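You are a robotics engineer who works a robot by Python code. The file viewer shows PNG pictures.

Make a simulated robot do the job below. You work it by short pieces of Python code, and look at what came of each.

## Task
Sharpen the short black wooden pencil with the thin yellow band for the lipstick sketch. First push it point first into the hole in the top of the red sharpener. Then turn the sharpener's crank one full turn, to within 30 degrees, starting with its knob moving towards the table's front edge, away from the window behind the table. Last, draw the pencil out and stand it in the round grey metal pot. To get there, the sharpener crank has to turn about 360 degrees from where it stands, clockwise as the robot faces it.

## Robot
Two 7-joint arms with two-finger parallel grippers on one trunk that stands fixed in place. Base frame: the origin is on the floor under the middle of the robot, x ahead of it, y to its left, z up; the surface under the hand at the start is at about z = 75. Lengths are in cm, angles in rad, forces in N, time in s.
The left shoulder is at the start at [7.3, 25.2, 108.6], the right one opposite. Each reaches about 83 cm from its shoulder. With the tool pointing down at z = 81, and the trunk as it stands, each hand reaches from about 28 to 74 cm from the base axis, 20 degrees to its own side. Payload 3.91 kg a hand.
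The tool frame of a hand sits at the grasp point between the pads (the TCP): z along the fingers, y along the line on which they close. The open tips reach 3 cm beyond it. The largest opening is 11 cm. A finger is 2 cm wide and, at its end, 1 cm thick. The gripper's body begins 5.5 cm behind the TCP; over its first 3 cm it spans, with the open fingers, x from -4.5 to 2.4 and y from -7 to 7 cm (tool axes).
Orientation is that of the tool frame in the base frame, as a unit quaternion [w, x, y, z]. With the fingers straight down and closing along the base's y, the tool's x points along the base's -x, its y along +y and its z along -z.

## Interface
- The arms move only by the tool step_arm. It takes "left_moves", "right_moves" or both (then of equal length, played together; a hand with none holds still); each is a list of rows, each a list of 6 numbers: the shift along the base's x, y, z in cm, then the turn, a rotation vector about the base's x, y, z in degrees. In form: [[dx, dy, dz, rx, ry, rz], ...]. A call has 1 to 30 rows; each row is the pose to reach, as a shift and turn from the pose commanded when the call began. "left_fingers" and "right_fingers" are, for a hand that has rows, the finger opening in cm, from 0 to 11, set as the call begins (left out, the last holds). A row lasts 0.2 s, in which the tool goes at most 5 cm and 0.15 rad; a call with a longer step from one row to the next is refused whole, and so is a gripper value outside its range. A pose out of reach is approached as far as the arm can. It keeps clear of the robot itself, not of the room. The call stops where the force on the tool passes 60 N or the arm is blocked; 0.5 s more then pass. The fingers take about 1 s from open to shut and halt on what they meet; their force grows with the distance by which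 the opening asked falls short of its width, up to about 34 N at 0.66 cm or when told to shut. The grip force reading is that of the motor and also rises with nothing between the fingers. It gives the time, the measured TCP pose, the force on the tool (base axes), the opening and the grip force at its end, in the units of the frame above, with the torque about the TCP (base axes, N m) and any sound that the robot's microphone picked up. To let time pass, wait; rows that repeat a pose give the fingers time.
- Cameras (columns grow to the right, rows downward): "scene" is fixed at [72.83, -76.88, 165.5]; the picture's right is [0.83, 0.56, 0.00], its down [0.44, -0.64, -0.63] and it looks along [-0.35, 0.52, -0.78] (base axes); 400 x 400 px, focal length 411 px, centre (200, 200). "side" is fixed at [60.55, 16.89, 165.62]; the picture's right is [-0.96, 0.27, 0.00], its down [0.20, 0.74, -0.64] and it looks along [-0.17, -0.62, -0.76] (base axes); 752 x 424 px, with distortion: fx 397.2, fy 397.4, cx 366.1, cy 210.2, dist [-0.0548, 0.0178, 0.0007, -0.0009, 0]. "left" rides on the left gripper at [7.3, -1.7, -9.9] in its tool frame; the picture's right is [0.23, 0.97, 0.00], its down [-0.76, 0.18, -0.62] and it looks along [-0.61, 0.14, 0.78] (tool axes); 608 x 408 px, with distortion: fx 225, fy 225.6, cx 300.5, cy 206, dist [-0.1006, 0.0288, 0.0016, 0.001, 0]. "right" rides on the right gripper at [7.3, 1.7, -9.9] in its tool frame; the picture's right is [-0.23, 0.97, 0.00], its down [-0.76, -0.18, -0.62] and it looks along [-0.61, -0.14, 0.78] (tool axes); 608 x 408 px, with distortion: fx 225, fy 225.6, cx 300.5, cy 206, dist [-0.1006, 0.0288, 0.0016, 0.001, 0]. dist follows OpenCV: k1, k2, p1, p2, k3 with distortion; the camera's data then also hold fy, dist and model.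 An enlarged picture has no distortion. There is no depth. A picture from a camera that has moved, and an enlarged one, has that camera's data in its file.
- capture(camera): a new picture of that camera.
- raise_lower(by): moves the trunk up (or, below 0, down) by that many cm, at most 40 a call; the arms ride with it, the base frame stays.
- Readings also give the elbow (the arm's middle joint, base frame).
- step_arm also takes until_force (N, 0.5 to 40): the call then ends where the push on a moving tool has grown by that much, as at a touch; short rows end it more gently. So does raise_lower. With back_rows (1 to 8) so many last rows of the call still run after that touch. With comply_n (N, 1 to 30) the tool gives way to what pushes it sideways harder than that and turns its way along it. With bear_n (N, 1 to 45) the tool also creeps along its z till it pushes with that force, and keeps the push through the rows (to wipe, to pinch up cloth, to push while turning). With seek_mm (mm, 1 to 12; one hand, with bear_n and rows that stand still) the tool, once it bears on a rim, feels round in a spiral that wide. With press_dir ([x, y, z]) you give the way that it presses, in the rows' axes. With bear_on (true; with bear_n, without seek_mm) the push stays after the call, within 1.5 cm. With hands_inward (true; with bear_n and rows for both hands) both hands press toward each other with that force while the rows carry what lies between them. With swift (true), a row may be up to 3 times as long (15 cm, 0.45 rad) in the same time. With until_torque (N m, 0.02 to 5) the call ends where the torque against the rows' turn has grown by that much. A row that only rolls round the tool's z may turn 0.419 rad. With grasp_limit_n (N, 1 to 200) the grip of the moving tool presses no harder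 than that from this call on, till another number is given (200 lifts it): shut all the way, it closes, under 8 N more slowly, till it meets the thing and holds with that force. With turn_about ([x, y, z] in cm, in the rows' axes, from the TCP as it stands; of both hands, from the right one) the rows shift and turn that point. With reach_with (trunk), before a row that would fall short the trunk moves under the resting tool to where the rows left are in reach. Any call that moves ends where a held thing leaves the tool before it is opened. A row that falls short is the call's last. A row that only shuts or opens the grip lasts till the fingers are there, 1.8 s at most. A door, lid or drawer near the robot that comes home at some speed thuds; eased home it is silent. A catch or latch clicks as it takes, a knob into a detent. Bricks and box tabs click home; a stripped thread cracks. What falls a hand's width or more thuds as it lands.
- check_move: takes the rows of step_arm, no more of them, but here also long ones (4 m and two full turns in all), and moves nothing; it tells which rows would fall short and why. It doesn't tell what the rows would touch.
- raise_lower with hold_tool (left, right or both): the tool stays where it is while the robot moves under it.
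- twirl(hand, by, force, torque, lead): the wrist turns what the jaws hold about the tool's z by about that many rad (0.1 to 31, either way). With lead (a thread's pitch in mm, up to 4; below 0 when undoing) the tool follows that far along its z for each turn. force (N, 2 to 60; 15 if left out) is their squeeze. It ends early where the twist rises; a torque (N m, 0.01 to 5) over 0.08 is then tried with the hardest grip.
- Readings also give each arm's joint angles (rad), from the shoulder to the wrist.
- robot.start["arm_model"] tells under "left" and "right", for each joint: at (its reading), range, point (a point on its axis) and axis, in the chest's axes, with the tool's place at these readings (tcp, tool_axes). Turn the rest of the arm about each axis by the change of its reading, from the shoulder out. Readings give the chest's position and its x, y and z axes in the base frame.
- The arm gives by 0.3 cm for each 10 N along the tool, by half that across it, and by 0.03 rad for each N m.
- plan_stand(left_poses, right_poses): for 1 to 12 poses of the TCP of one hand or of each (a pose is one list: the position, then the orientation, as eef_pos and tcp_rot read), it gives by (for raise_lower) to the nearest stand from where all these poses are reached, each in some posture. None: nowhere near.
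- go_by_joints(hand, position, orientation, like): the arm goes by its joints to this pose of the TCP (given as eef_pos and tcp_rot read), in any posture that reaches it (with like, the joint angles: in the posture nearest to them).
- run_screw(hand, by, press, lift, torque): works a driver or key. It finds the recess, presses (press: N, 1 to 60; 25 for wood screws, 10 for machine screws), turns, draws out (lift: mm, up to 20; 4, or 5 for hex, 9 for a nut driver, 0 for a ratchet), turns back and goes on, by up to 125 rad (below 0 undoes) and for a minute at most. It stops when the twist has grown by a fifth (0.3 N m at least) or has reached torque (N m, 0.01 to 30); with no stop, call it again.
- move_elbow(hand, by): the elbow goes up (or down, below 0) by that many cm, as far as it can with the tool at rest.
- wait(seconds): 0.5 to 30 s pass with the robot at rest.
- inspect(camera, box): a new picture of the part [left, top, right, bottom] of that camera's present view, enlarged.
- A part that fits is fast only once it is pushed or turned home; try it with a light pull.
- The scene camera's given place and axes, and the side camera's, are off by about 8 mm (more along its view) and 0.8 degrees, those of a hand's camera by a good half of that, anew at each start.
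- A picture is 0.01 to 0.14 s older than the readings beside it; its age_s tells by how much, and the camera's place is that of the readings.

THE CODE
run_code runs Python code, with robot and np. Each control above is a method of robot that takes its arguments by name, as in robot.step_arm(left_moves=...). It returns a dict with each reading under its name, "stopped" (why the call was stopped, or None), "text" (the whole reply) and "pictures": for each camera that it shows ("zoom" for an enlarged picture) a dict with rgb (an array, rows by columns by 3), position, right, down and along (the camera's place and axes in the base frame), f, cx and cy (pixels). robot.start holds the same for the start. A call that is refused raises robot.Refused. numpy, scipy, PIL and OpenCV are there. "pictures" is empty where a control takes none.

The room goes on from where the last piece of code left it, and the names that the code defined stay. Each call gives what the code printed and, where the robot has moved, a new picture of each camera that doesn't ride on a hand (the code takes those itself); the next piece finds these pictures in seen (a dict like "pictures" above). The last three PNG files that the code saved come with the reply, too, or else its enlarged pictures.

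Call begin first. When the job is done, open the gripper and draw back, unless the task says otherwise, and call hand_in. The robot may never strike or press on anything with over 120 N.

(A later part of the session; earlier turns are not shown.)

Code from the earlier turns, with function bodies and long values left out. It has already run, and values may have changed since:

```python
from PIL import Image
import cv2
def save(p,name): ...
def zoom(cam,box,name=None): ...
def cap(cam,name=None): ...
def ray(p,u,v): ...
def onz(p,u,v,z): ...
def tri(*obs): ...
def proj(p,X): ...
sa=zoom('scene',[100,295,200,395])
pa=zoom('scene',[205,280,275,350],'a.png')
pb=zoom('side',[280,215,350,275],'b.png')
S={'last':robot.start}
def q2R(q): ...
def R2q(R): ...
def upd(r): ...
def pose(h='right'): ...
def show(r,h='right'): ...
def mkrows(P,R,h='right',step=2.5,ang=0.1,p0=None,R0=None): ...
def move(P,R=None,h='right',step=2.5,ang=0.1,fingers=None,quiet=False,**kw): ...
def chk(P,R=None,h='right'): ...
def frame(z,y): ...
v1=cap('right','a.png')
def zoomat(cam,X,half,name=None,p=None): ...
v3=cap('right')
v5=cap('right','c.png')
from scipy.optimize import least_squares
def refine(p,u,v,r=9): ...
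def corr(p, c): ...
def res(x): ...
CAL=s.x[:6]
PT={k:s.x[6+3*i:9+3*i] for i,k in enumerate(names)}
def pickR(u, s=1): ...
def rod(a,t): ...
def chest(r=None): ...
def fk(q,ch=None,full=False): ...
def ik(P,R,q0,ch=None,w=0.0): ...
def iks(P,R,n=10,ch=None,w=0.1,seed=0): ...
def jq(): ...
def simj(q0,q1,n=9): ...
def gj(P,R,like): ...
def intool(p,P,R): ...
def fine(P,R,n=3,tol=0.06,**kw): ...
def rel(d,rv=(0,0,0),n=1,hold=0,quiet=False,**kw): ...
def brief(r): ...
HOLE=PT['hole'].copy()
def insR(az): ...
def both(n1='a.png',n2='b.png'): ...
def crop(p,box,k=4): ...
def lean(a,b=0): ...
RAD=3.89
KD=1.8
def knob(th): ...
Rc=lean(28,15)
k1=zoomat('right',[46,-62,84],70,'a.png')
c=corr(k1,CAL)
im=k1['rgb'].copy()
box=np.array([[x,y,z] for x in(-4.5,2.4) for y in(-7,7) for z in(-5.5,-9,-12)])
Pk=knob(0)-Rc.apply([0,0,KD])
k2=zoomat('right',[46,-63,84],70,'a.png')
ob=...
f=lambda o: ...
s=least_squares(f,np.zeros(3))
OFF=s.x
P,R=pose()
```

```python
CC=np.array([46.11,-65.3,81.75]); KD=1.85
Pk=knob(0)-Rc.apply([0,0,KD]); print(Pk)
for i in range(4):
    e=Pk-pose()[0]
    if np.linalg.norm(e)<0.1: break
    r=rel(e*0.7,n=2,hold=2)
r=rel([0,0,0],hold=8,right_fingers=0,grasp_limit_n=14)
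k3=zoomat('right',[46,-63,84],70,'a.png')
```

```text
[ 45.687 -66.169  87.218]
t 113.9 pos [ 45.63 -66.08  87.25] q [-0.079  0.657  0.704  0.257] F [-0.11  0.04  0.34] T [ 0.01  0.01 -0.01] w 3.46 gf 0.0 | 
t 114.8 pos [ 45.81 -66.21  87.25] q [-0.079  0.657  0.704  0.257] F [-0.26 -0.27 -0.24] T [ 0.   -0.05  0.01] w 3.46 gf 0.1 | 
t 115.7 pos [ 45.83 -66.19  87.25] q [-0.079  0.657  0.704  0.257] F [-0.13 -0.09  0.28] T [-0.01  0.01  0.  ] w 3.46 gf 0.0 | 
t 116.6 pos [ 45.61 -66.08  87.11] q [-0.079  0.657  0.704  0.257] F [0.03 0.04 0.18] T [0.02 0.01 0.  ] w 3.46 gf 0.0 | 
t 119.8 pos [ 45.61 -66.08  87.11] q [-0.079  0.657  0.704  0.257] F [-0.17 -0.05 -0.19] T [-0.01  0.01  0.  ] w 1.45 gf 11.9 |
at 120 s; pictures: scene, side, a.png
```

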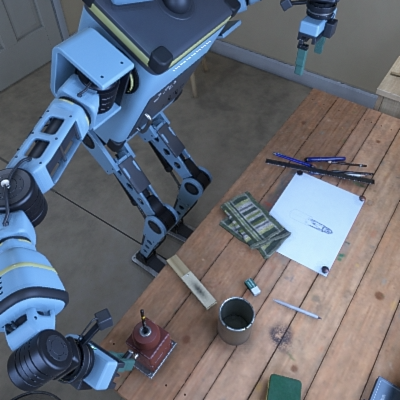

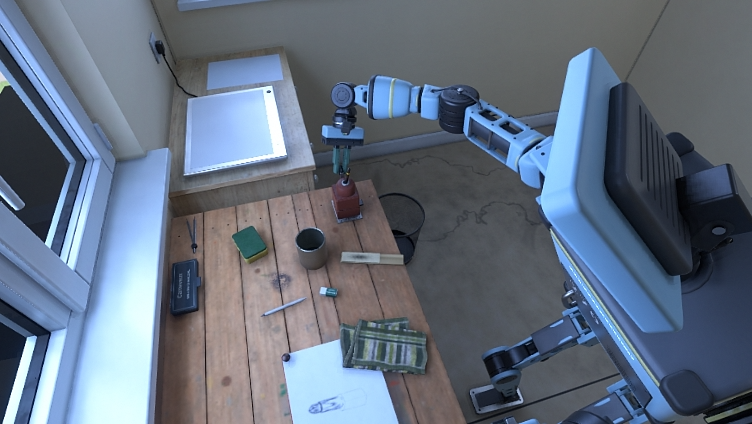

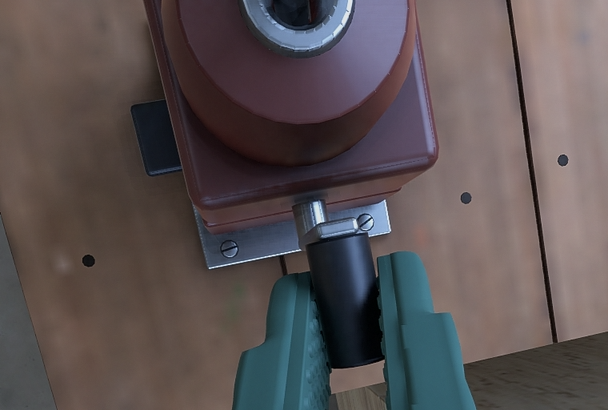

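```python
TC=np.array([45.68,-66.15,87.11-RAD]); TH=[1.0]
def circ(th): th=np.radians(th); return RAD*np.array([-np.sin(th),0,np.cos(th)])
def crank(dth,n=6,gain=0.4):
    t0=TH[0]; p=pose()[0]
    e=(TC+circ(t0))-p; e=np.clip(e*gain,-0.1,0.1)
    F=np.array(S['last'].get('right_mean force',S['last']['right_force']))
    rad=circ(t0)/RAD; fr=F@rad
    g=np.clip(fr*0.012,-0.1,0.1)*rad
    rows=[list(map(float,np.r_[circ(t0+dth*i/n)-circ(t0)+(e+g)*i/n,0,0,0])) for i in range(1,n+1)]
    rows+=[rows[-1]]*2
    r=upd(robot.step_arm(right_moves=rows,until_force=20)); brief(r)
    d=pose()[0]-TC; ang=np.degrees(np.arctan2(-d[0],d[2])); ang+=360*np.round((t0+dth-ang)/360)
    TH[0]=t0+dth if not r['stopped'] else ang
    F=np.array(r.get('right_mean force',r['right_force'])); rad=circ(ang)/RAD; tan=circ(ang+90)/RAD
    print('    cmd %.0f meas %.1f r %.2f Fr %.1f Ft %.1f Fy %.1f'%(TH[0],ang,np.hypot(d[0],d[2]),F@rad,F@tan,F[1]),np.array(r['right_joint angles']))
    return not r['stopped'] and np.linalg.norm(F)<15
for i in range(3):
    if not crank(30): break
k4=zoomat('right',pose()[0]+[0.4,2,-1.5],70,'a.png'); a=zoom('scene',[95,315,165,385],'b.png')
```

```text
t 121.6 pos [ 43.71 -66.13  86.71] q [-0.081  0.657  0.702  0.261] F [1.79 1.59 1.34] T [ 0.05 -0.1   0.01] w 1.46 gf 12.0 | 
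    cmd 31 meas 29.4 r 4.01 Fr 0.3 Ft -2.2 Fy 1.6 [ 1.611  1.436 -1.204  0.944  2.147 -1.485  0.935]
t 123.4 pos [ 42.31 -66.12  85.12] q [-0.081  0.657  0.702  0.261] F [1.9  1.39 1.27] T [ 0.03 -0.11  0.02] w 1.46 gf 11.9 | 
    cmd 61 meas 60.6 r 3.87 Fr -1.0 Ft -2.0 Fy 1.4 [ 1.55   1.471 -1.223  0.986  2.197 -1.433  0.906]
t 125.3 pos [ 41.62 -66.11  83.14] q [-0.081  0.657  0.702  0.261] F [2.02 1.73 1.51] T [ 0.04 -0.08 -0.02] w 1.45 gf 11.7 | 
    cmd 91 meas 91.1 r 4.06 Fr -2.0 Ft -1.5 Fy 1.7 [ 1.499  1.471 -1.241  0.984  2.239 -1.388  0.867]
at 125 s; pictures: scene, side, a.png, b.png
```

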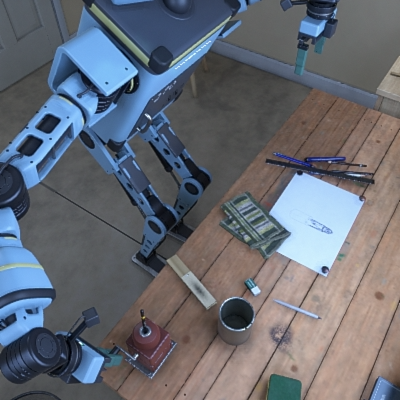

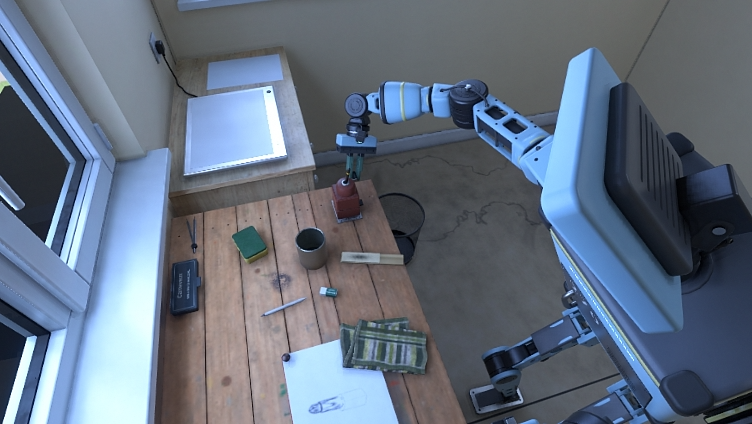

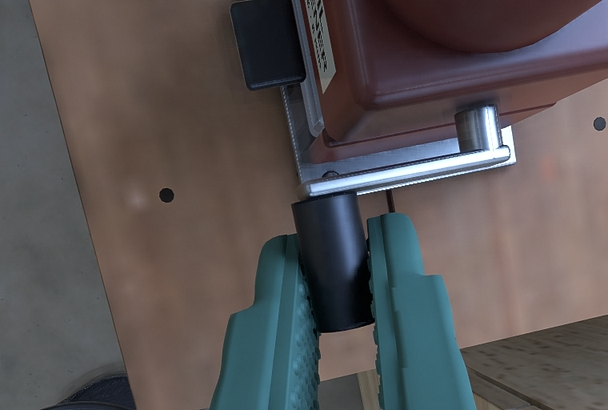

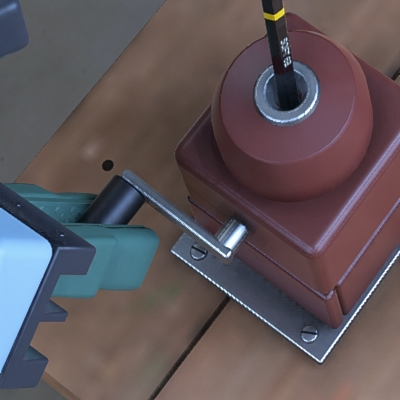

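```python
for i in range(4):
    if not crank(30): break
k5=zoomat('right',pose()[0]+[0.4,2,-1.5],70,'a.png'); a=zoom('scene',[95,315,175,395],'b.png')
```

```text
t 127.2 pos [ 42.14 -66.07  81.05] q [-0.085  0.657  0.704  0.258] F [-7.3   3.36  0.36] T [0.05 0.02 0.05] w 1.46 gf 12.2 | 
    cmd 121 meas 121.5 r 4.15 Fr 6.0 Ft -4.1 Fy 3.4 [ 1.471  1.426 -1.246  0.925  2.244 -1.375  0.834]
t 128.9 pos [ 43.37 -66.39  79.13] q [-0.086  0.658  0.704  0.253] F [-10.96   4.33  -5.77] T [-0.02  0.03  0.  ] w 1.49 gf 12.0 | 
    cmd 151 meas 150.5 r 4.70 Fr 10.4 Ft -6.7 Fy 4.3 [ 1.581  1.356 -1.4    0.831  2.274 -1.367  0.798]
t 130.7 pos [ 45.92 -66.28  78.9 ] q [-0.081  0.658  0.703  0.255] F [-0.14 -2.91 -4.77] T [-0.16  0.05  0.  ] w 1.48 gf 12.3 | 
    cmd 181 meas 183.2 r 4.33 Fr 4.8 Ft -0.4 Fy -2.9 [ 1.611  1.267 -1.384  0.707  2.241 -1.398  0.784]
t 132.5 pos [ 47.67 -66.31  79.97] q [-0.08   0.658  0.703  0.259] F [ 0.26 -4.67  0.14] T [-0.11 -0.03 -0.05] w 1.45 gf 11.9 | 
    cmd 211 meas 211.5 r 3.81 Fr 0.0 Ft 0.3 Fy -4.7 [ 1.662  1.197 -1.372  0.595  2.203 -1.449  0.775]
at 133 s; pictures: scene, side, a.png, b.png
```

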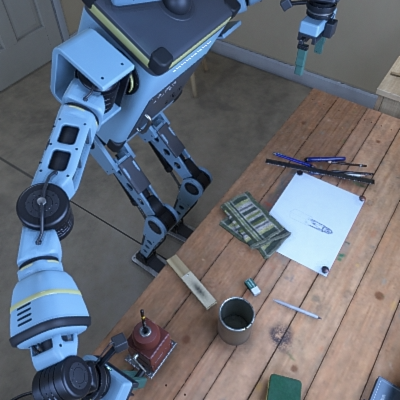

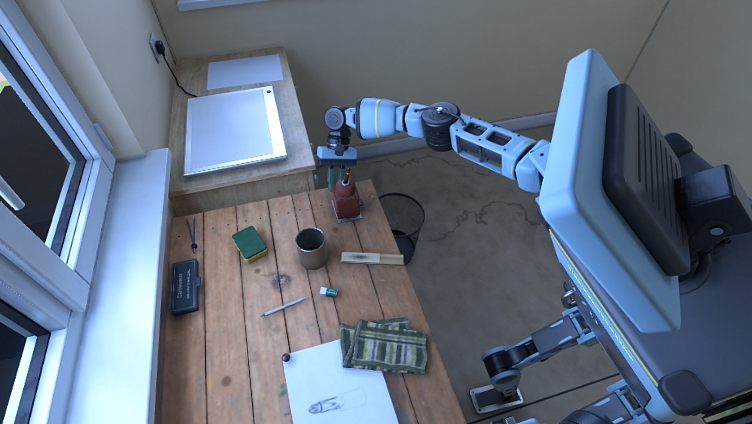

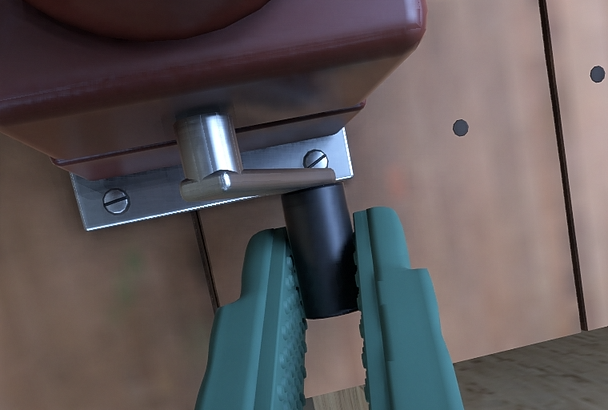

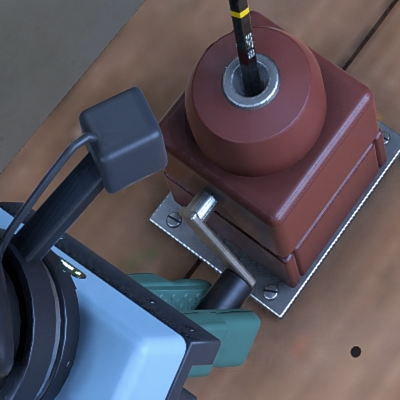

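```python
for i in range(4):
    if not crank(20,n=5): break
k6=zoomat('right',pose()[0]+[-0.5,2,-1.5],75,'a.png'); a=zoom('scene',[95,315,175,395],'b.png')
```

```text
t 134.1 pos [ 48.62 -66.23  80.83] q [-0.08   0.658  0.702  0.26 ] F [-1.58 -3.52 -0.94] T [-0.06 -0.05 -0.02] w 1.45 gf 11.9 | 
    cmd 231 meas 230.9 r 3.79 Fr -0.6 Ft -1.7 Fy -3.5 [ 1.702  1.154 -1.368  0.52   2.175 -1.487  0.764]
t 135.7 pos [ 49.39 -66.08  82.08] q [-0.08   0.657  0.703  0.26 ] F [-0.99 -3.58 -1.06] T [-0.05 -0.03 -0.01] w 1.45 gf 11.7 | 
    cmd 251 meas 252.9 r 3.88 Fr -0.6 Ft -1.3 Fy -3.6 [ 1.74   1.14  -1.365  0.499  2.147 -1.515  0.778]
t 137.3 pos [ 49.53 -66.16  83.3 ] q [-0.081  0.658  0.703  0.259] F [-3.28 -0.91 -1.22] T [-0.02 -0.01 -0.01] w 1.45 gf 12.0 | 
    cmd 271 meas 271.2 r 3.85 Fr -3.3 Ft -1.2 Fy -0.9 [ 1.772  1.14  -1.363  0.496  2.124 -1.541  0.792]
t 138.9 pos [ 49.4  -66.25  84.42] q [-0.079  0.658  0.703  0.26 ] F [ 1.02 -4.1  -1.1 ] T [-0.1  -0.07 -0.07] w 1.45 gf 11.6 | 
    cmd 291 meas 287.9 r 3.91 Fr 0.6 Ft -1.4 Fy -4.1 [ 1.785  1.183 -1.356  0.574  2.115 -1.534  0.834]
at 139 s; pictures: scene, side, a.png, b.png
```

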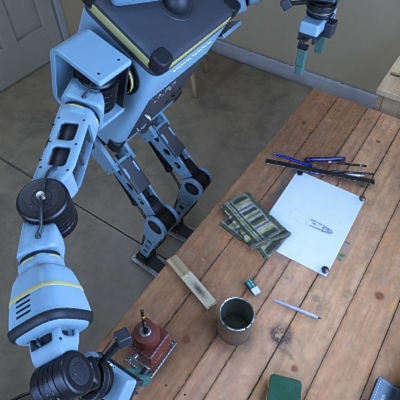

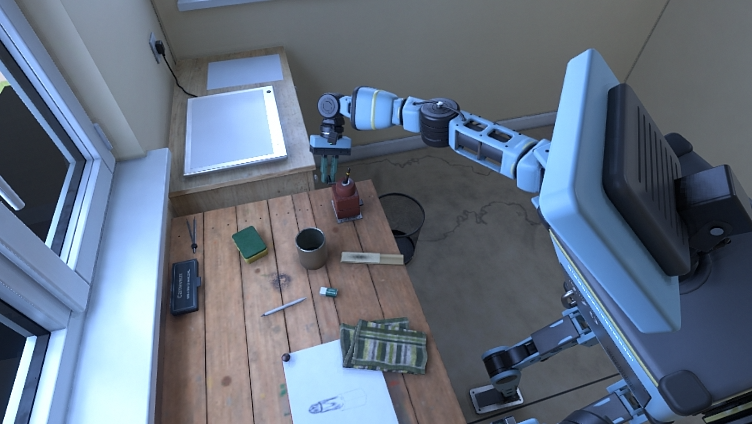

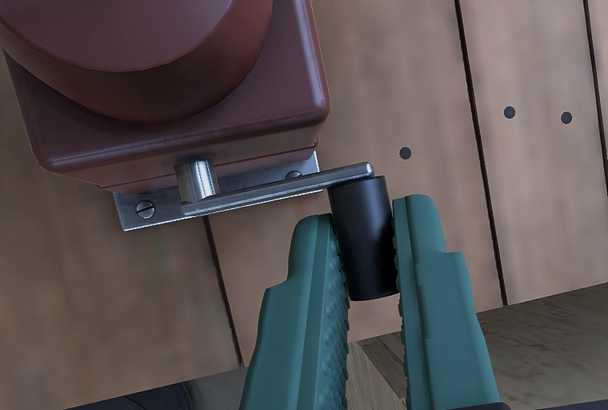

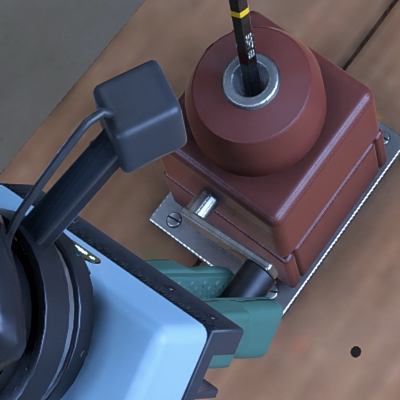

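```python
for i in range(4):
    if not crank(min(18,363-TH[0]),n=5): break
k7=zoomat('right',[46,-63,84],70,'a.png'); a=zoom('scene',[95,315,165,385],'b.png')
```

```text
t 140.5 pos [ 48.88 -66.08  85.72] q [-0.078  0.657  0.703  0.261] F [ 2.96 -4.7  -0.16] T [-0.16 -0.1  -0.06] w 1.45 gf 11.5 | 
    cmd 309 meas 308.0 r 4.06 Fr 2.2 Ft -1.9 Fy -4.7 [ 1.796  1.232 -1.346  0.656  2.107 -1.534  0.874]
t 142.1 pos [ 48.01 -66.2   86.83] q [-0.076  0.657  0.702  0.263] F [ 5.63 -3.58  3.04] T [-0.09 -0.16 -0.08] w 1.45 gf 11.9 | 
    cmd 327 meas 327.2 r 4.30 Fr 5.6 Ft -3.1 Fy -3.6 [ 1.798  1.279 -1.337  0.726  2.11  -1.531  0.902]
t 143.7 pos [ 46.74 -65.94  87.56] q [-0.076  0.656  0.703  0.265] F [ 5.12 -4.24  8.68] T [-0.02 -0.25 -0.03] w 1.46 gf 11.9 | 
    cmd 345 meas 346.3 r 4.47 Fr 9.6 Ft -2.9 Fy -4.2 [ 1.782  1.34  -1.326  0.813  2.124 -1.52   0.927]
t 145.3 pos [ 45.42 -65.99  87.46] q [-0.079  0.656  0.703  0.264] F [1.46 0.01 5.33] T [ 0.   -0.08 -0.03] w 1.45 gf 12.3 | 
    cmd 363 meas 363.5 r 4.25 Fr 5.2 Ft -1.8 Fy 0.0 [ 1.761  1.384 -1.325  0.874  2.14  -1.51   0.935]
at 145 s; pictures: scene, side, a.png, b.png
```

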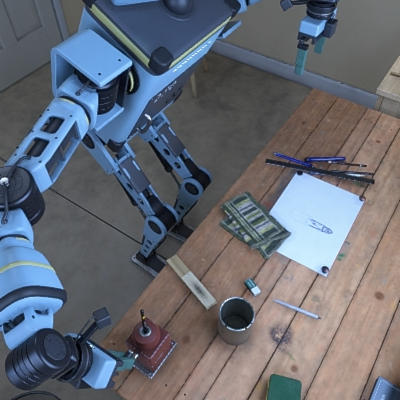

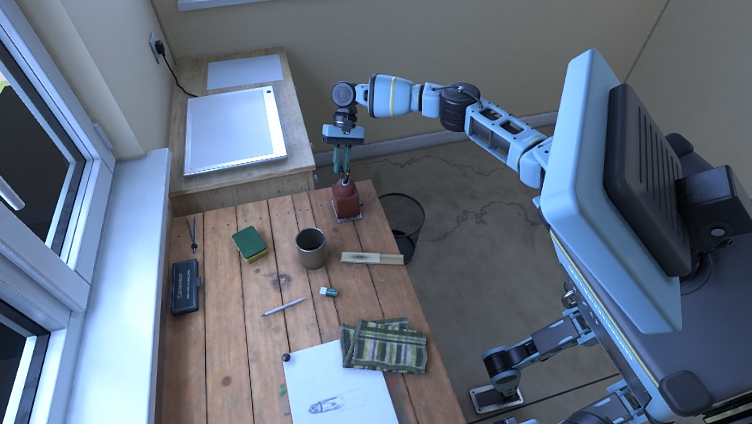

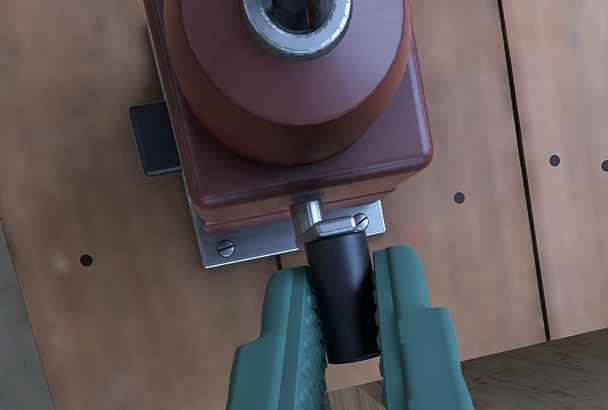

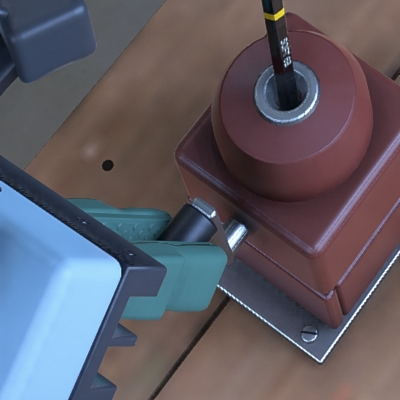

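```python
r=rel([0,0,0],hold=4,right_fingers=3.6)
r=rel(-Rc.apply([0,0,5.5]),n=6,hold=1)
k8=zoomat('right',[45.5,-58,88],85,'c.png')
a,b=both()
sa2=zoom('scene',[100,295,200,395])
print('scene diff near knob', np.abs(sa2['rgb'][215:295,65:160].astype(int)-sa['rgb'][215:295,65:160]).mean())
```

```text
t 147.1 pos [ 45.42 -65.99  87.46] q [-0.079  0.656  0.703  0.264] F [ 0.16 -0.27 -0.26] T [ 0.03 -0.03 -0.02] w 3.63 gf 0.1 | 
t 148.7 pos [ 44.21 -68.62  91.77] q [-0.081  0.656  0.704  0.26 ] F [-0.1  0.1  0.1] T [0.   0.01 0.02] w 3.63 gf 0.2 | 
scene diff near knob 7.2526754385964916
at 149 s; pictures: scene, side, c.png, a.png, b.png
```

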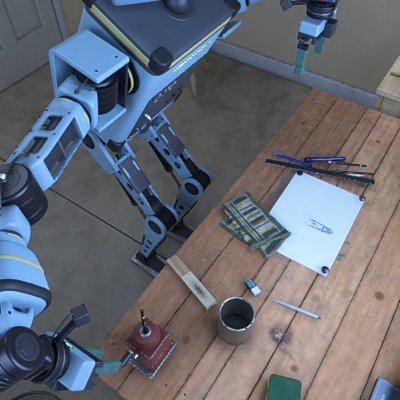

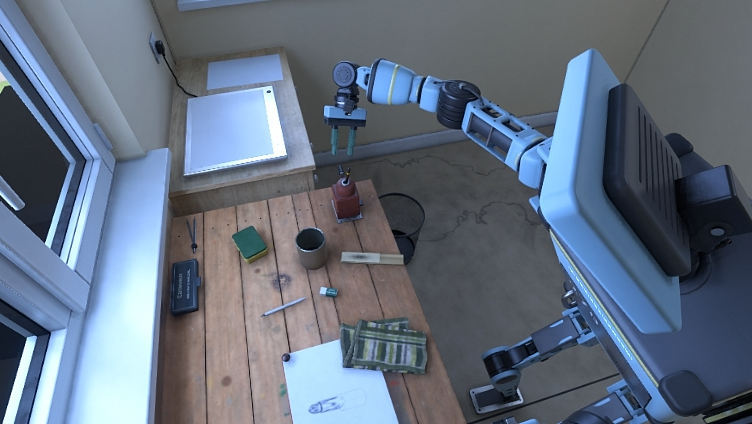

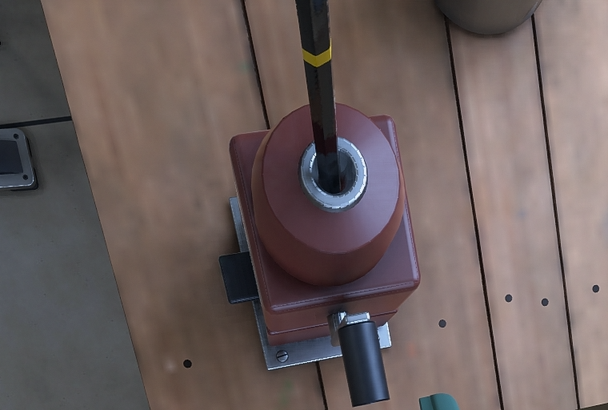

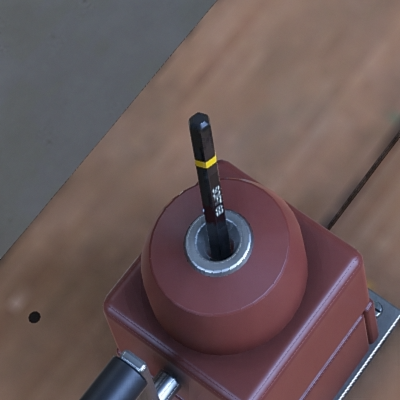

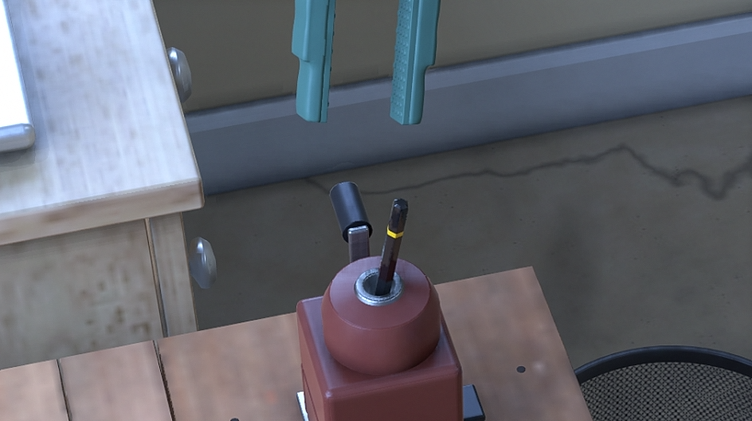

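```python
h_=tri((a,219,242),(b,379,286))[0]; e_=tri((a,199,119),(b,400,204)); b_=tri((a,205,159),(b,395,232)); print(e_,b_)
TOP=e_[0]-h_+HOLE; print('top',TOP,'band',b_[0]-h_+HOLE)
c=corr(k8,CAL)
# lean: axis passes ~0.12 off-centre at the rim
dxy=(TOP-HOLE)[:2]; dxy/=np.linalg.norm(dxy)
AX=TOP-(HOLE+np.r_[0.15*dxy,0]); AX/=np.linalg.norm(AX); print(AX,np.degrees(np.arccos(AX[2])))
print('proj',proj(c,TOP-AX*2),proj(c,TOP-AX*4))
print('pot rim',tri((pa,181,194),(pb,343,171)))
pc_=tri((pa,181,194),(pb,343,171))[0]
print('rim r',np.linalg.norm(onz(pa,80,190,pc_[2])-onz(pa,283,197,pc_[2]))/2,'pot',pc_-h_+HOLE)
zg=-AX
Rg2=frame(zg,[1,0,0]); print(Rg2.as_matrix())
Pg2=TOP-AX*2.2-Rg2.apply([0,0,3]); print(Pg2)
print(ik(Pg2,Rg2,jq(),w=0.02))
POT=pc_-h_+HOLE
print(ik(POT+[0,0,3],lean(0),jq(),w=0.02))
```

```text
(array([ 45.303, -56.284,  93.539]), [0.51, 0.51]) (array([ 45.537, -56.656,  91.522]), [0.54, 0.54])
top [ 45.034 -57.391  92.754] band [ 45.267 -57.763  90.737]
[-0.136  0.178  0.975] 12.918288833225343
proj [317.109  52.635] [323.943 115.896]
pot rim (array([ 58.808, -43.373,  84.627]), [0.44, 0.44])
rim r 3.6695699190865985 pot [ 58.539 -44.48   83.842]
[[-0.     0.991  0.136]
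 [ 0.984  0.024 -0.178]
 [-0.179  0.134 -0.975]]
[ 44.925 -57.249  93.534]
(array([ 1.877,  1.518, -1.253,  1.763,  1.371, -1.574,  1.792]), np.float64(9.64371414180716e-06))
(array([ 2.116,  0.969, -1.703,  1.283,  1.613, -1.458,  1.883]), np.float64(5.823967092830444e-05))
at 149 s; pictures: none, as the robot has not moved
```

```python
move([44,-68,99],Rc,step=1.5,quiet=True)
move(Pg2+AX*7,Rg2,step=1.5,ang=0.07)
move(Pg2+AX*3.5,Rg2,step=0.8)
g1=zoomat('right',TOP-AX*2,60,'c.png')
a=zoom('scene',[108,285,176,353],'a.png'); b=zoom('side',[282,125,408,195],'b.png')
c=corr(g1,CAL); print(proj(c,TOP),proj(c,TOP-2.07*AX),proj(c,HOLE))
```

```text
t 152.6 stop None | pos [ 44.03 -56.04 100.24] q [ 0.109  0.699  0.706 -0.016] F [-0.6 -0.6 -0.1] T [-0.03 -0.05  0.  ] w 3.63 gf 0.0
   joints [ 1.993  1.496 -1.164  1.775  1.412 -1.78   1.794] elbow [ 12.34 -58.19 110.17] chest [  5.51  -0.06 110.28]
   > right joints allow a turn about the tool's z of: [1.222, -4.712]
   > stops so far: 1
t 154.0 stop None | pos [ 44.41 -56.79  96.98] q [ 0.113  0.696  0.709 -0.018] F [-0.3  0.4  0. ] T [ 0.   -0.01  0.01] w 3.63 gf 0.1
   joints [ 1.923  1.518 -1.199  1.782  1.389 -1.672  1.784] elbow [ 12.04 -58.14 109.4 ] chest [  5.51  -0.06 110.28]
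   > right joints allow a turn about the tool's z of: [1.222, -4.712]
   > stops so far: 1
[318.235 265.765] [317.    224.549] [318.872 163.057]
at 154 s; pictures: scene, side, c.png, a.png, b.png
```

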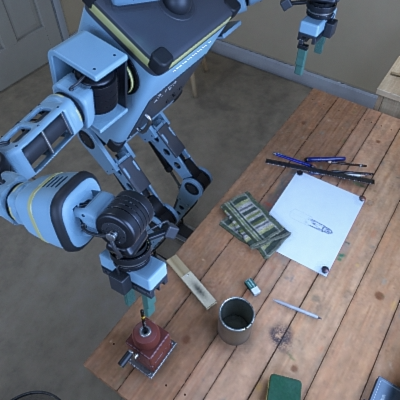

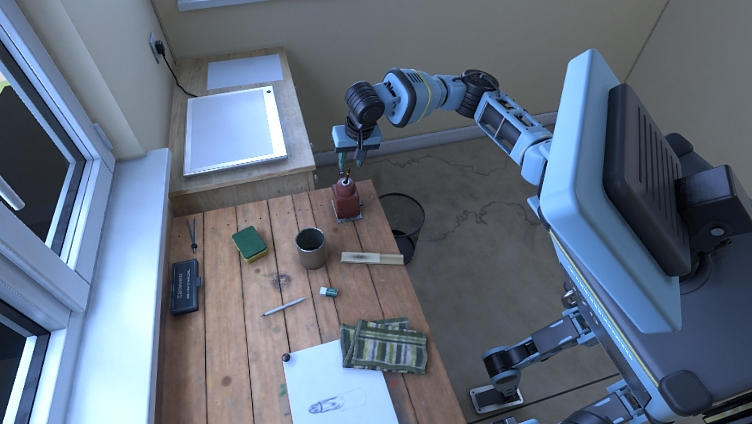

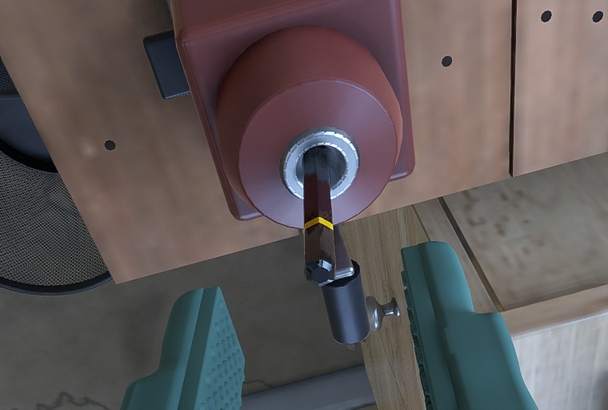

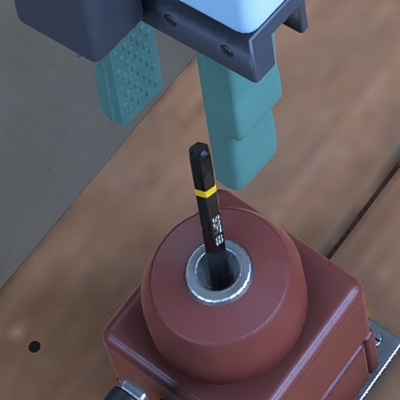

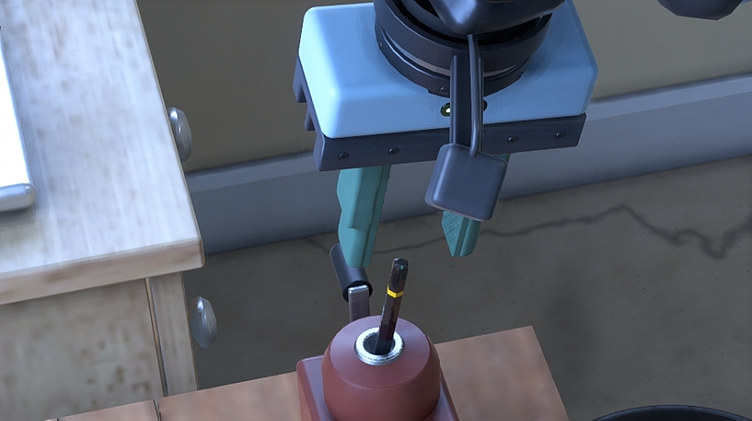

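```python
Pg2=Pg2+[0.03,0,0]
move(Pg2,Rg2,step=0.5,until_force=4,fingers=2.6)
for i in range(3):
    e=Pg2-pose()[0]
    if np.linalg.norm(e)<0.13: break
    r=rel(e*0.6,n=2,hold=2)
r=rel([0,0,0],hold=8,right_fingers=0,grasp_limit_n=15)
g2=zoomat('right',TOP-AX*2,60,'c.png')
a=zoom('scene',[108,285,176,353],'a.png'); b=zoom('side',[282,125,408,195],'b.png')
```

```text
t 156.0 stop None | pos [ 45.16 -57.16  93.36] q [ 0.11   0.699  0.707 -0.014] F [ 0.1  0.7 -0.1] T [ 0.01  0.01 -0.01] w 2.62 gf 0.0
   joints [ 1.859  1.511 -1.232  1.756  1.372 -1.576  1.792] elbow [ 12.09 -58.32 108.81] chest [  5.51  -0.05 110.28]
   > right joints allow a turn about the tool's z of: [1.222, -4.712]
   > stops so far: 1
t 156.9 pos [ 44.91 -57.11  93.62] q [ 0.11   0.699  0.707 -0.014] F [0.47 0.03 0.52] T [ 0.   -0.03 -0.03] w 2.62 gf 0.2 | 
t 157.8 pos [ 44.92 -57.31  93.53] q [ 0.11   0.699  0.707 -0.014] F [ 0.18 -0.4   0.14] T [-0.01 -0.01 -0.03] w 2.62 gf 0.0 | 
t 160.8 pos [ 44.9  -57.32  93.52] q [ 0.111  0.699  0.707 -0.014] F [-0.12 -0.36  1.1 ] T [-0.02  0.02  0.  ] w 0.59 gf 30.1 |
at 161 s; pictures: scene, side, c.png, a.png, b.png
```

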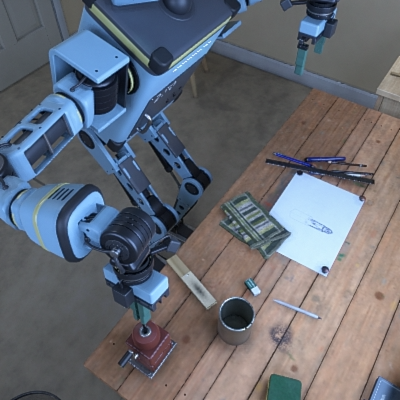

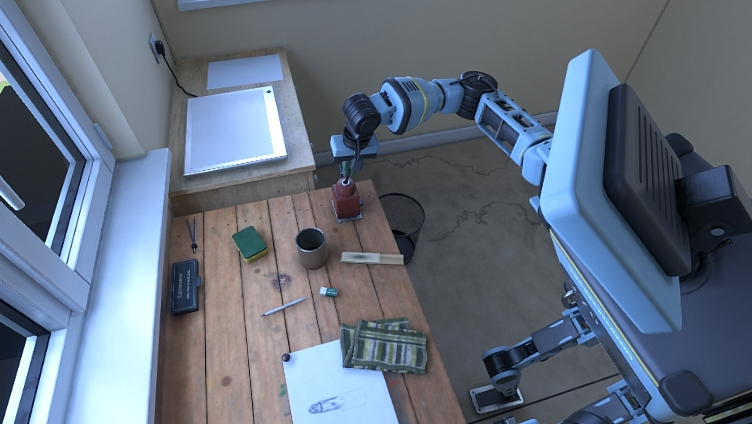

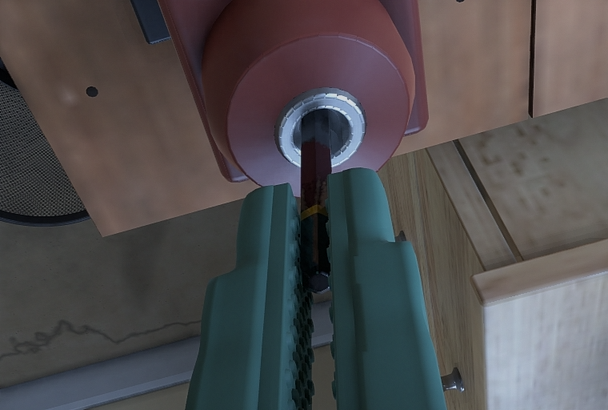

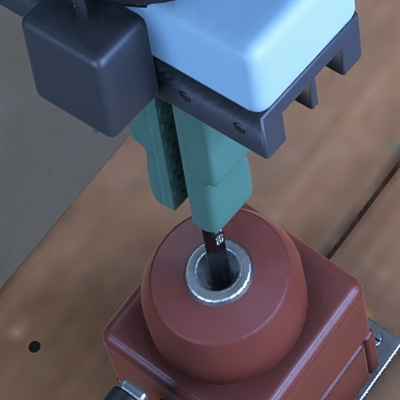

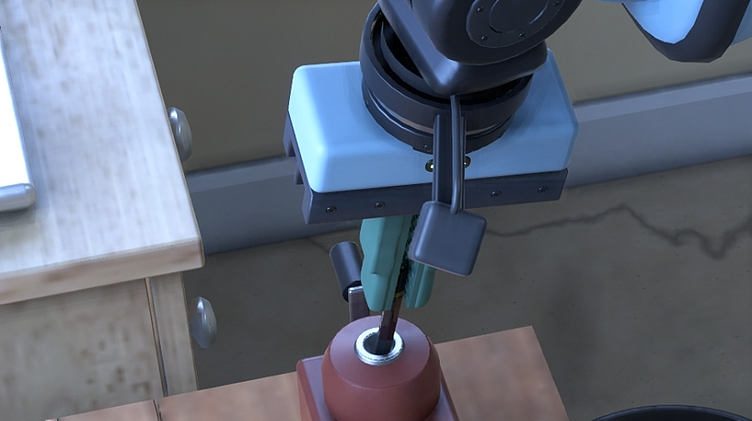

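```python
ok=True
for d_,n_ in((0.8,4),(1.2,4),(1.5,4),(2.5,4)):
    r=rel(AX*d_,n=n_,hold=2,until_force=8)
    if r['stopped']: ok=False; break
g3=zoomat('right',pose()[0]+pose()[1].apply([0,0,6]),55,'c.png')
a=zoom('scene',[108,285,176,353],'a.png'); b=zoom('side',[282,125,408,195],'b.png')
```

```text
t 162.2 pos [ 44.87 -57.13  94.27] q [ 0.111  0.699  0.706 -0.014] F [ 0.37 -0.65  0.53] T [-0.08 -0.05 -0.02] w 0.59 gf 14.2 | 
t 163.7 pos [ 44.72 -56.95  95.5 ] q [ 0.111  0.699  0.706 -0.013] F [-0.13  0.09  0.08] T [0.01 0.   0.  ] w 0.59 gf 14.8 | 
t 165.0 pos [ 44.46 -56.62  96.9 ] q [ 0.111  0.699  0.706 -0.013] F [ 0.33  0.13 -0.18] T [ 0.   -0.03  0.05] w 0.59 gf 14.3 | 
t 166.6 pos [ 44.23 -56.25  99.29] q [ 0.111  0.699  0.706 -0.013] F [-0.28  0.24  0.02] T [ 0.01 -0.01  0.02] w 0.59 gf 15.0 |
at 167 s; pictures: scene, side, c.png, a.png, b.png
```

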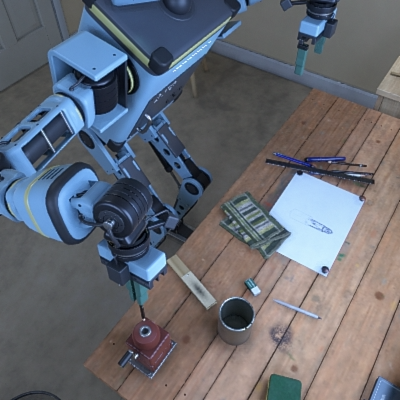

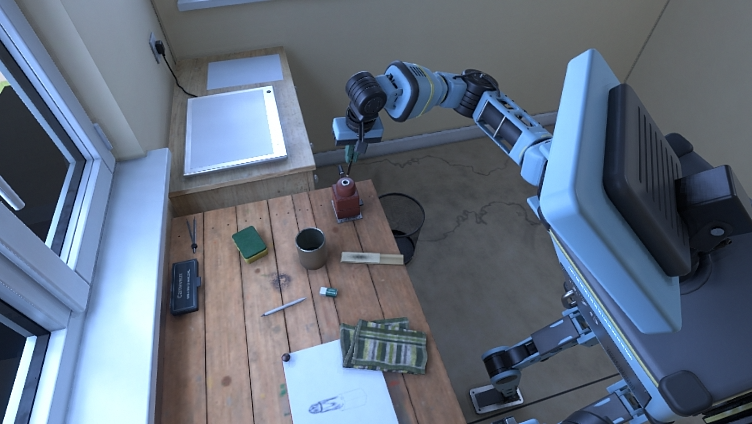

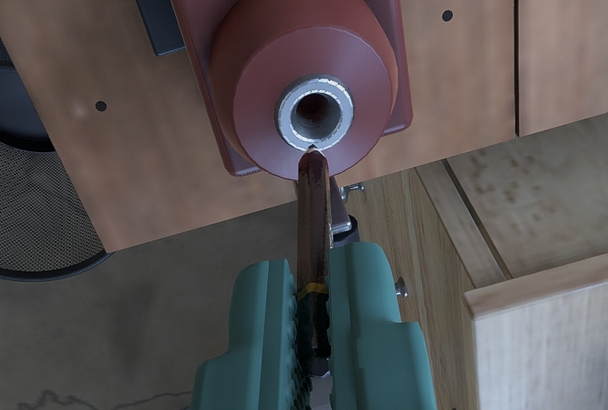

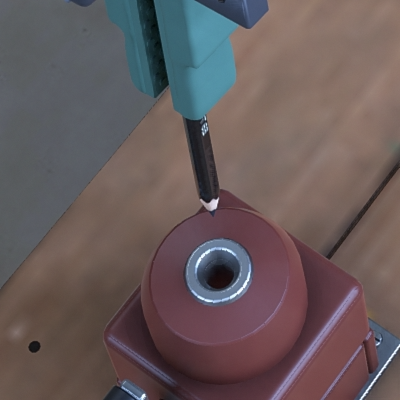

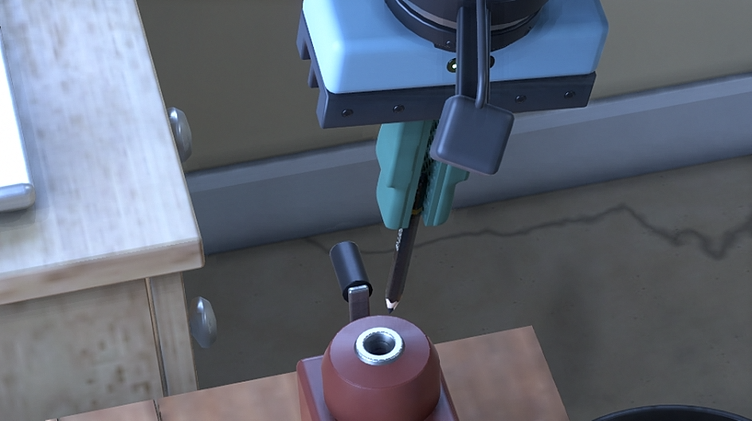

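```python
P,R=pose(); t_=tri((a,213,217),(b,389,317)); h2=tri((a,219,271),(b,379,346))[0]
tipT2=R.inv().apply(t_[0]-h2+HOLE-P); print(t_,tipT2)
rel([0,0,2],n=2)
Rv=lean(0)
move([POT[0],POT[1],100],Rv,step=1.5)
move([POT[0],POT[1],96.5],Rv,step=1.0)
g4=zoomat('right',POT,75,'c.png')
c=corr(g4,CAL); im=g4['rgb'].copy()
for t in np.linspace(0,2*np.pi,36):
    uv=proj(c,POT+3.67*np.array([np.cos(t),np.sin(t),0])); cv2.circle(im,(int(round(uv[0])),int(round(uv[1]))),1,(255,255,0),-1)
P,R=pose(); uv=proj(c,P+R.apply(tipT2)); cv2.circle(im,(int(round(uv[0])),int(round(uv[1]))),2,(255,0,0),-1)
Image.fromarray(im).save('c.png')
a=zoom('scene',[195,270,275,350],'a.png'); b=zoom('side',[245,200,375,273],'b.png')
```

```text
(array([ 45.811, -56.819,  89.877]), [0.5, 0.5]) [ 0.127 -0.135 10.416]
t 167.5 pos [ 44.22 -56.34 101.34] q [ 0.111  0.699  0.706 -0.013] F [ 0.4 -0.5 -0.3] T [ 0.01  0.   -0.02] w 0.59 gf 14.8 | 
t 170.5 stop None | pos [ 58.35 -44.3   99.86] q [0.002 0.708 0.706 0.   ] F [ 0.7 -0.7  0. ] T [0.   0.01 0.02] w 0.59 gf 14.7
   joints [ 1.993  0.911 -1.096  1.253  1.375 -1.923  1.866] elbow [ 29.48 -49.86 108.71] chest [  5.4   -0.04 110.63]
   > right joints allow a turn about the tool's z of: [1.047, -4.887]
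   > stops so far: 1
t 171.6 stop None | pos [ 58.6  -44.39  96.63] q [-0.001  0.706  0.708  0.   ] F [ 0.  -0.5  0. ] T [-0.02 -0.01  0.02] w 0.59 gf 14.4
   joints [ 1.988  0.932 -1.189  1.258  1.417 -1.831  1.859] elbow [ 29.28 -50.3  108.26] chest [  5.55   0.07 110.39]
   > right joints allow a turn about the tool's z of: [1.047, -4.712]
   > stops so far: 1
at 172 s; pictures: scene, side, c.png, a.png, b.png
```

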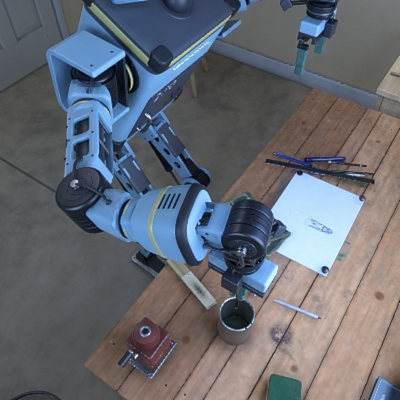

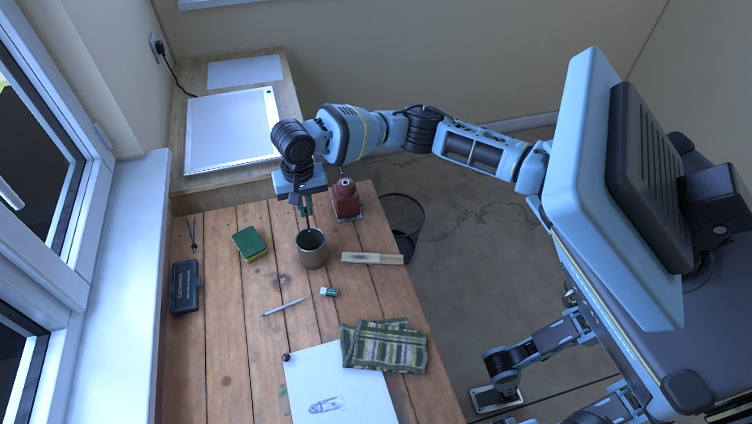

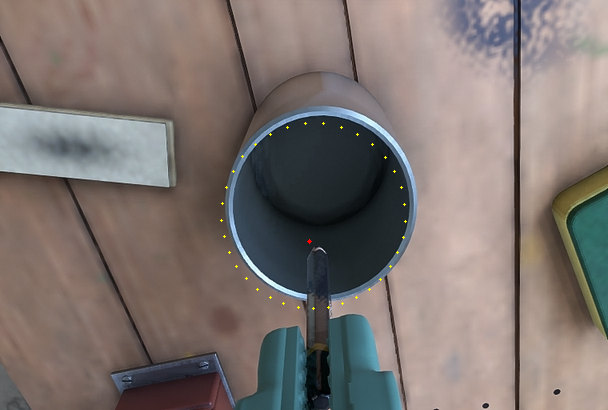

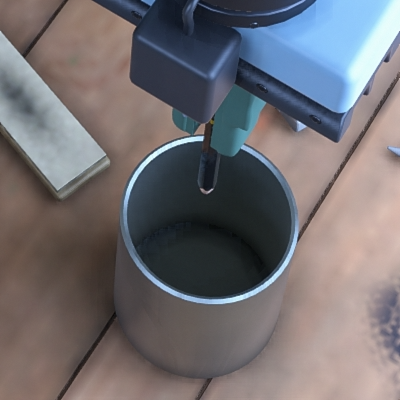

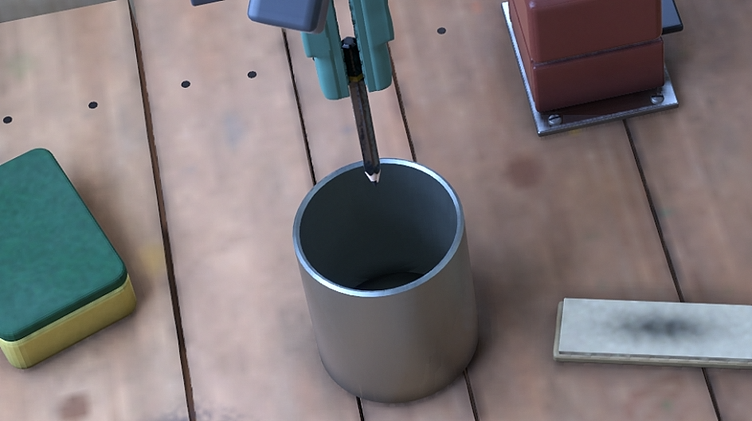

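```python
pts_=np.array([onz(c,*uv,84.0) for uv in((226,205),(417,200),(322,105),(300,299),(252,133),(388,131),(392,268),(250,272))])
s=least_squares(lambda x:np.linalg.norm(pts_[:,:2]-x[:2],axis=1)-x[2],[58.5,-44.5,3.6]); print(s.x,s.fun)
tp=tri((a,207,196),(b,376,187))[0]; rc=tri((a,210,218),(b,379,227))[0]; P,R=pose()
print('tip rel rim centre (fixed cams)',tp-rc,'-> pot',P+R.apply([0,0,10.4])-(tp-rc))
PC2=np.r_[(s.x[:2]+(P+R.apply([0,0,10.4])-(tp-rc))[:2])/2,84.0]; print(PC2)
Rl=lean(7)   # tool z leans to +y, so the top leans to -y
tipP=np.r_[PC2[0],PC2[1]-0.6,75.4]
Pf=tipP-Rl.apply([0,0,10.4]); print(Pf,'finger tips',Pf+Rl.apply([0,0,3])-PC2)
move(Pf+[0,0.4,8],Rl,step=0.8,ang=0.04)
r=move(Pf+[0,0,1.2],Rl,step=0.5,until_force=3)
a=zoom('scene',[195,270,275,350],'a.png'); b=zoom('side',[245,200,375,273],'b.png'); g5=zoomat('right',PC2,85,'c.png')
```

```text
[ 58.933 -44.053   3.772] [-0.064 -0.004 -0.016 -0.006  0.036  0.018 -0.013  0.05 ]
tip rel rim centre (fixed cams) [-0.18  -0.288  2.464] -> pot [ 58.765 -44.087  83.766]
[ 58.849 -44.07   84.   ]
[ 58.849 -45.938  85.722] finger tips [ 0.    -1.502 -1.255]
t 172.8 stop None | pos [ 58.85 -45.63  93.7 ] q [-0.044  0.705  0.707  0.045] F [0.2 0.4 0.2] T [ 0.03 -0.03 -0.02] w 0.59 gf 13.8
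   joints [ 1.918  0.948 -1.147  1.173  1.487 -1.758  1.775] elbow [ 28.69 -50.52 106.7 ] chest [  5.53   0.05 110.39]
   > right joints allow a turn about the tool's z of: [1.222, -4.712]
   > stops so far: 1
t 175.9 stop None | pos [ 58.93 -46.03  87.04] q [-0.044  0.705  0.707  0.04 ] F [-0.7  0.  -0.2] T [ 0.01 -0.01 -0.03] w 0.59 gf 14.3
   joints [ 1.789  0.944 -1.152  1.164  1.457 -1.637  1.751] elbow [ 28.44 -50.52 103.99] chest [  5.55   0.07 110.39]
   > right joints allow a turn about the tool's z of: [1.222, -4.712]
   > stops so far: 1
at 176 s; pictures: scene, side, a.png, b.png, c.png
```

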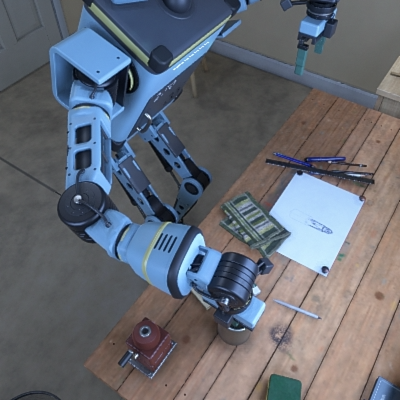

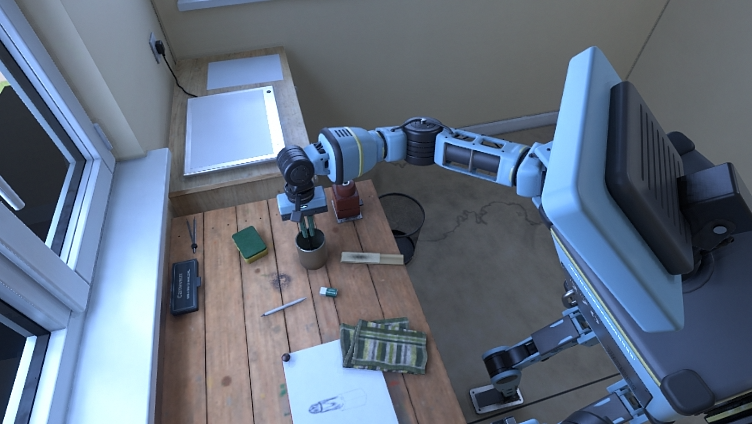

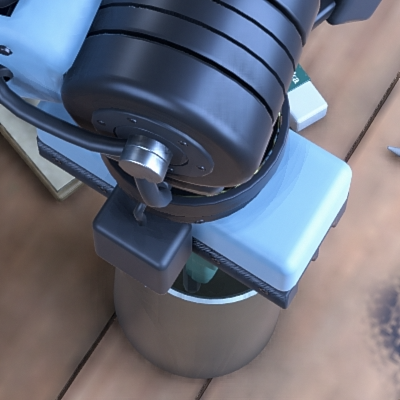

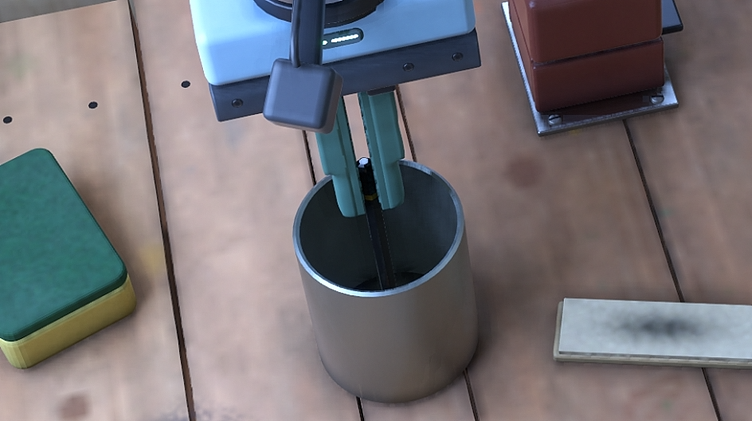

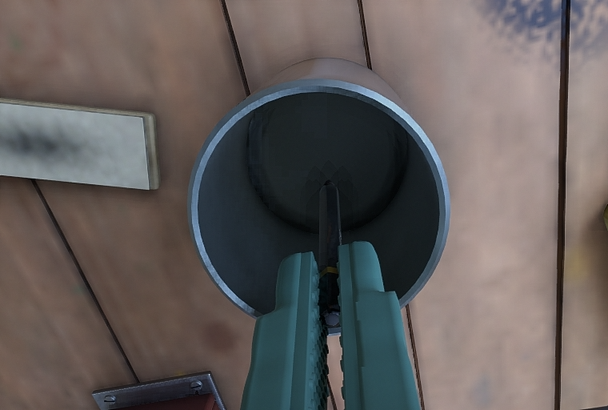

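```python
r=rel([-0.05,0.2,-0.5],n=3,hold=2,until_force=2.5)
for i in range(12):
    if r['stopped']: break
    r=rel([0,0,-0.15],n=1,hold=3)
    if r['right_mean force'][2]>1.0 or pose()[0][2]<85.0: break
b=zoom('side',[245,200,375,273],'b.png'); g5=zoomat('right',PC2,85,'c.png')
```

```text
t 177.1 pos [ 58.89 -45.76  86.35] q [-0.043  0.705  0.707  0.04 ] F [ 0.69 -0.25  0.14] T [ 0.   -0.03 -0.01] w 0.59 gf 14.0 | 
t 178.0 pos [ 58.91 -45.8   86.37] q [-0.043  0.705  0.707  0.04 ] F [0.01 0.04 0.23] T [-0.01  0.01 -0.02] w 0.59 gf 13.7 | 
t 178.9 pos [ 58.92 -45.7   86.18] q [-0.043  0.705  0.707  0.04 ] F [0.36 0.2  0.07] T [0.01 0.01 0.02] w 0.59 gf 14.6 | 
t 179.8 pos [ 58.95 -45.77  86.06] q [-0.043  0.705  0.707  0.04 ] F [ 0.12 -0.1   0.47] T [-0.03  0.03  0.02] w 0.59 gf 14.8 | 
t 180.7 pos [ 58.89 -45.76  85.93] q [-0.043  0.705  0.707  0.04 ] F [ 0.32  0.26 -0.01] T [ 0.03 -0.02 -0.02] w 0.59 gf 14.5 | 
t 181.6 pos [ 58.98 -45.97  85.9 ] q [-0.043  0.705  0.707  0.04 ] F [-0.41  0.02  0.05] T [0.02 0.01 0.01] w 0.59 gf 14.4 | 
t 182.5 pos [ 58.87 -45.84  85.6 ] q [-0.043  0.705  0.707  0.04 ] F [ 0.01 -0.14 -0.35] T [-0.01 -0.03 -0.05] w 0.59 gf 14.5 | 
t 183.4 pos [ 58.88 -45.79  85.48] q [-0.043  0.705  0.707  0.04 ] F [ 0.01  0.11 -0.37] T [-0.01  0.02 -0.03] w 0.59 gf 14.6 | 
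t 184.3 pos [ 58.84 -45.81  85.5 ] q [-0.044  0.705  0.707  0.038] F [-0.52 -0.72  1.97] T [-0.07  0.06 -0.01] w 0.59 gf 14.6 |
at 184 s; pictures: scene, side, b.png, c.png
```

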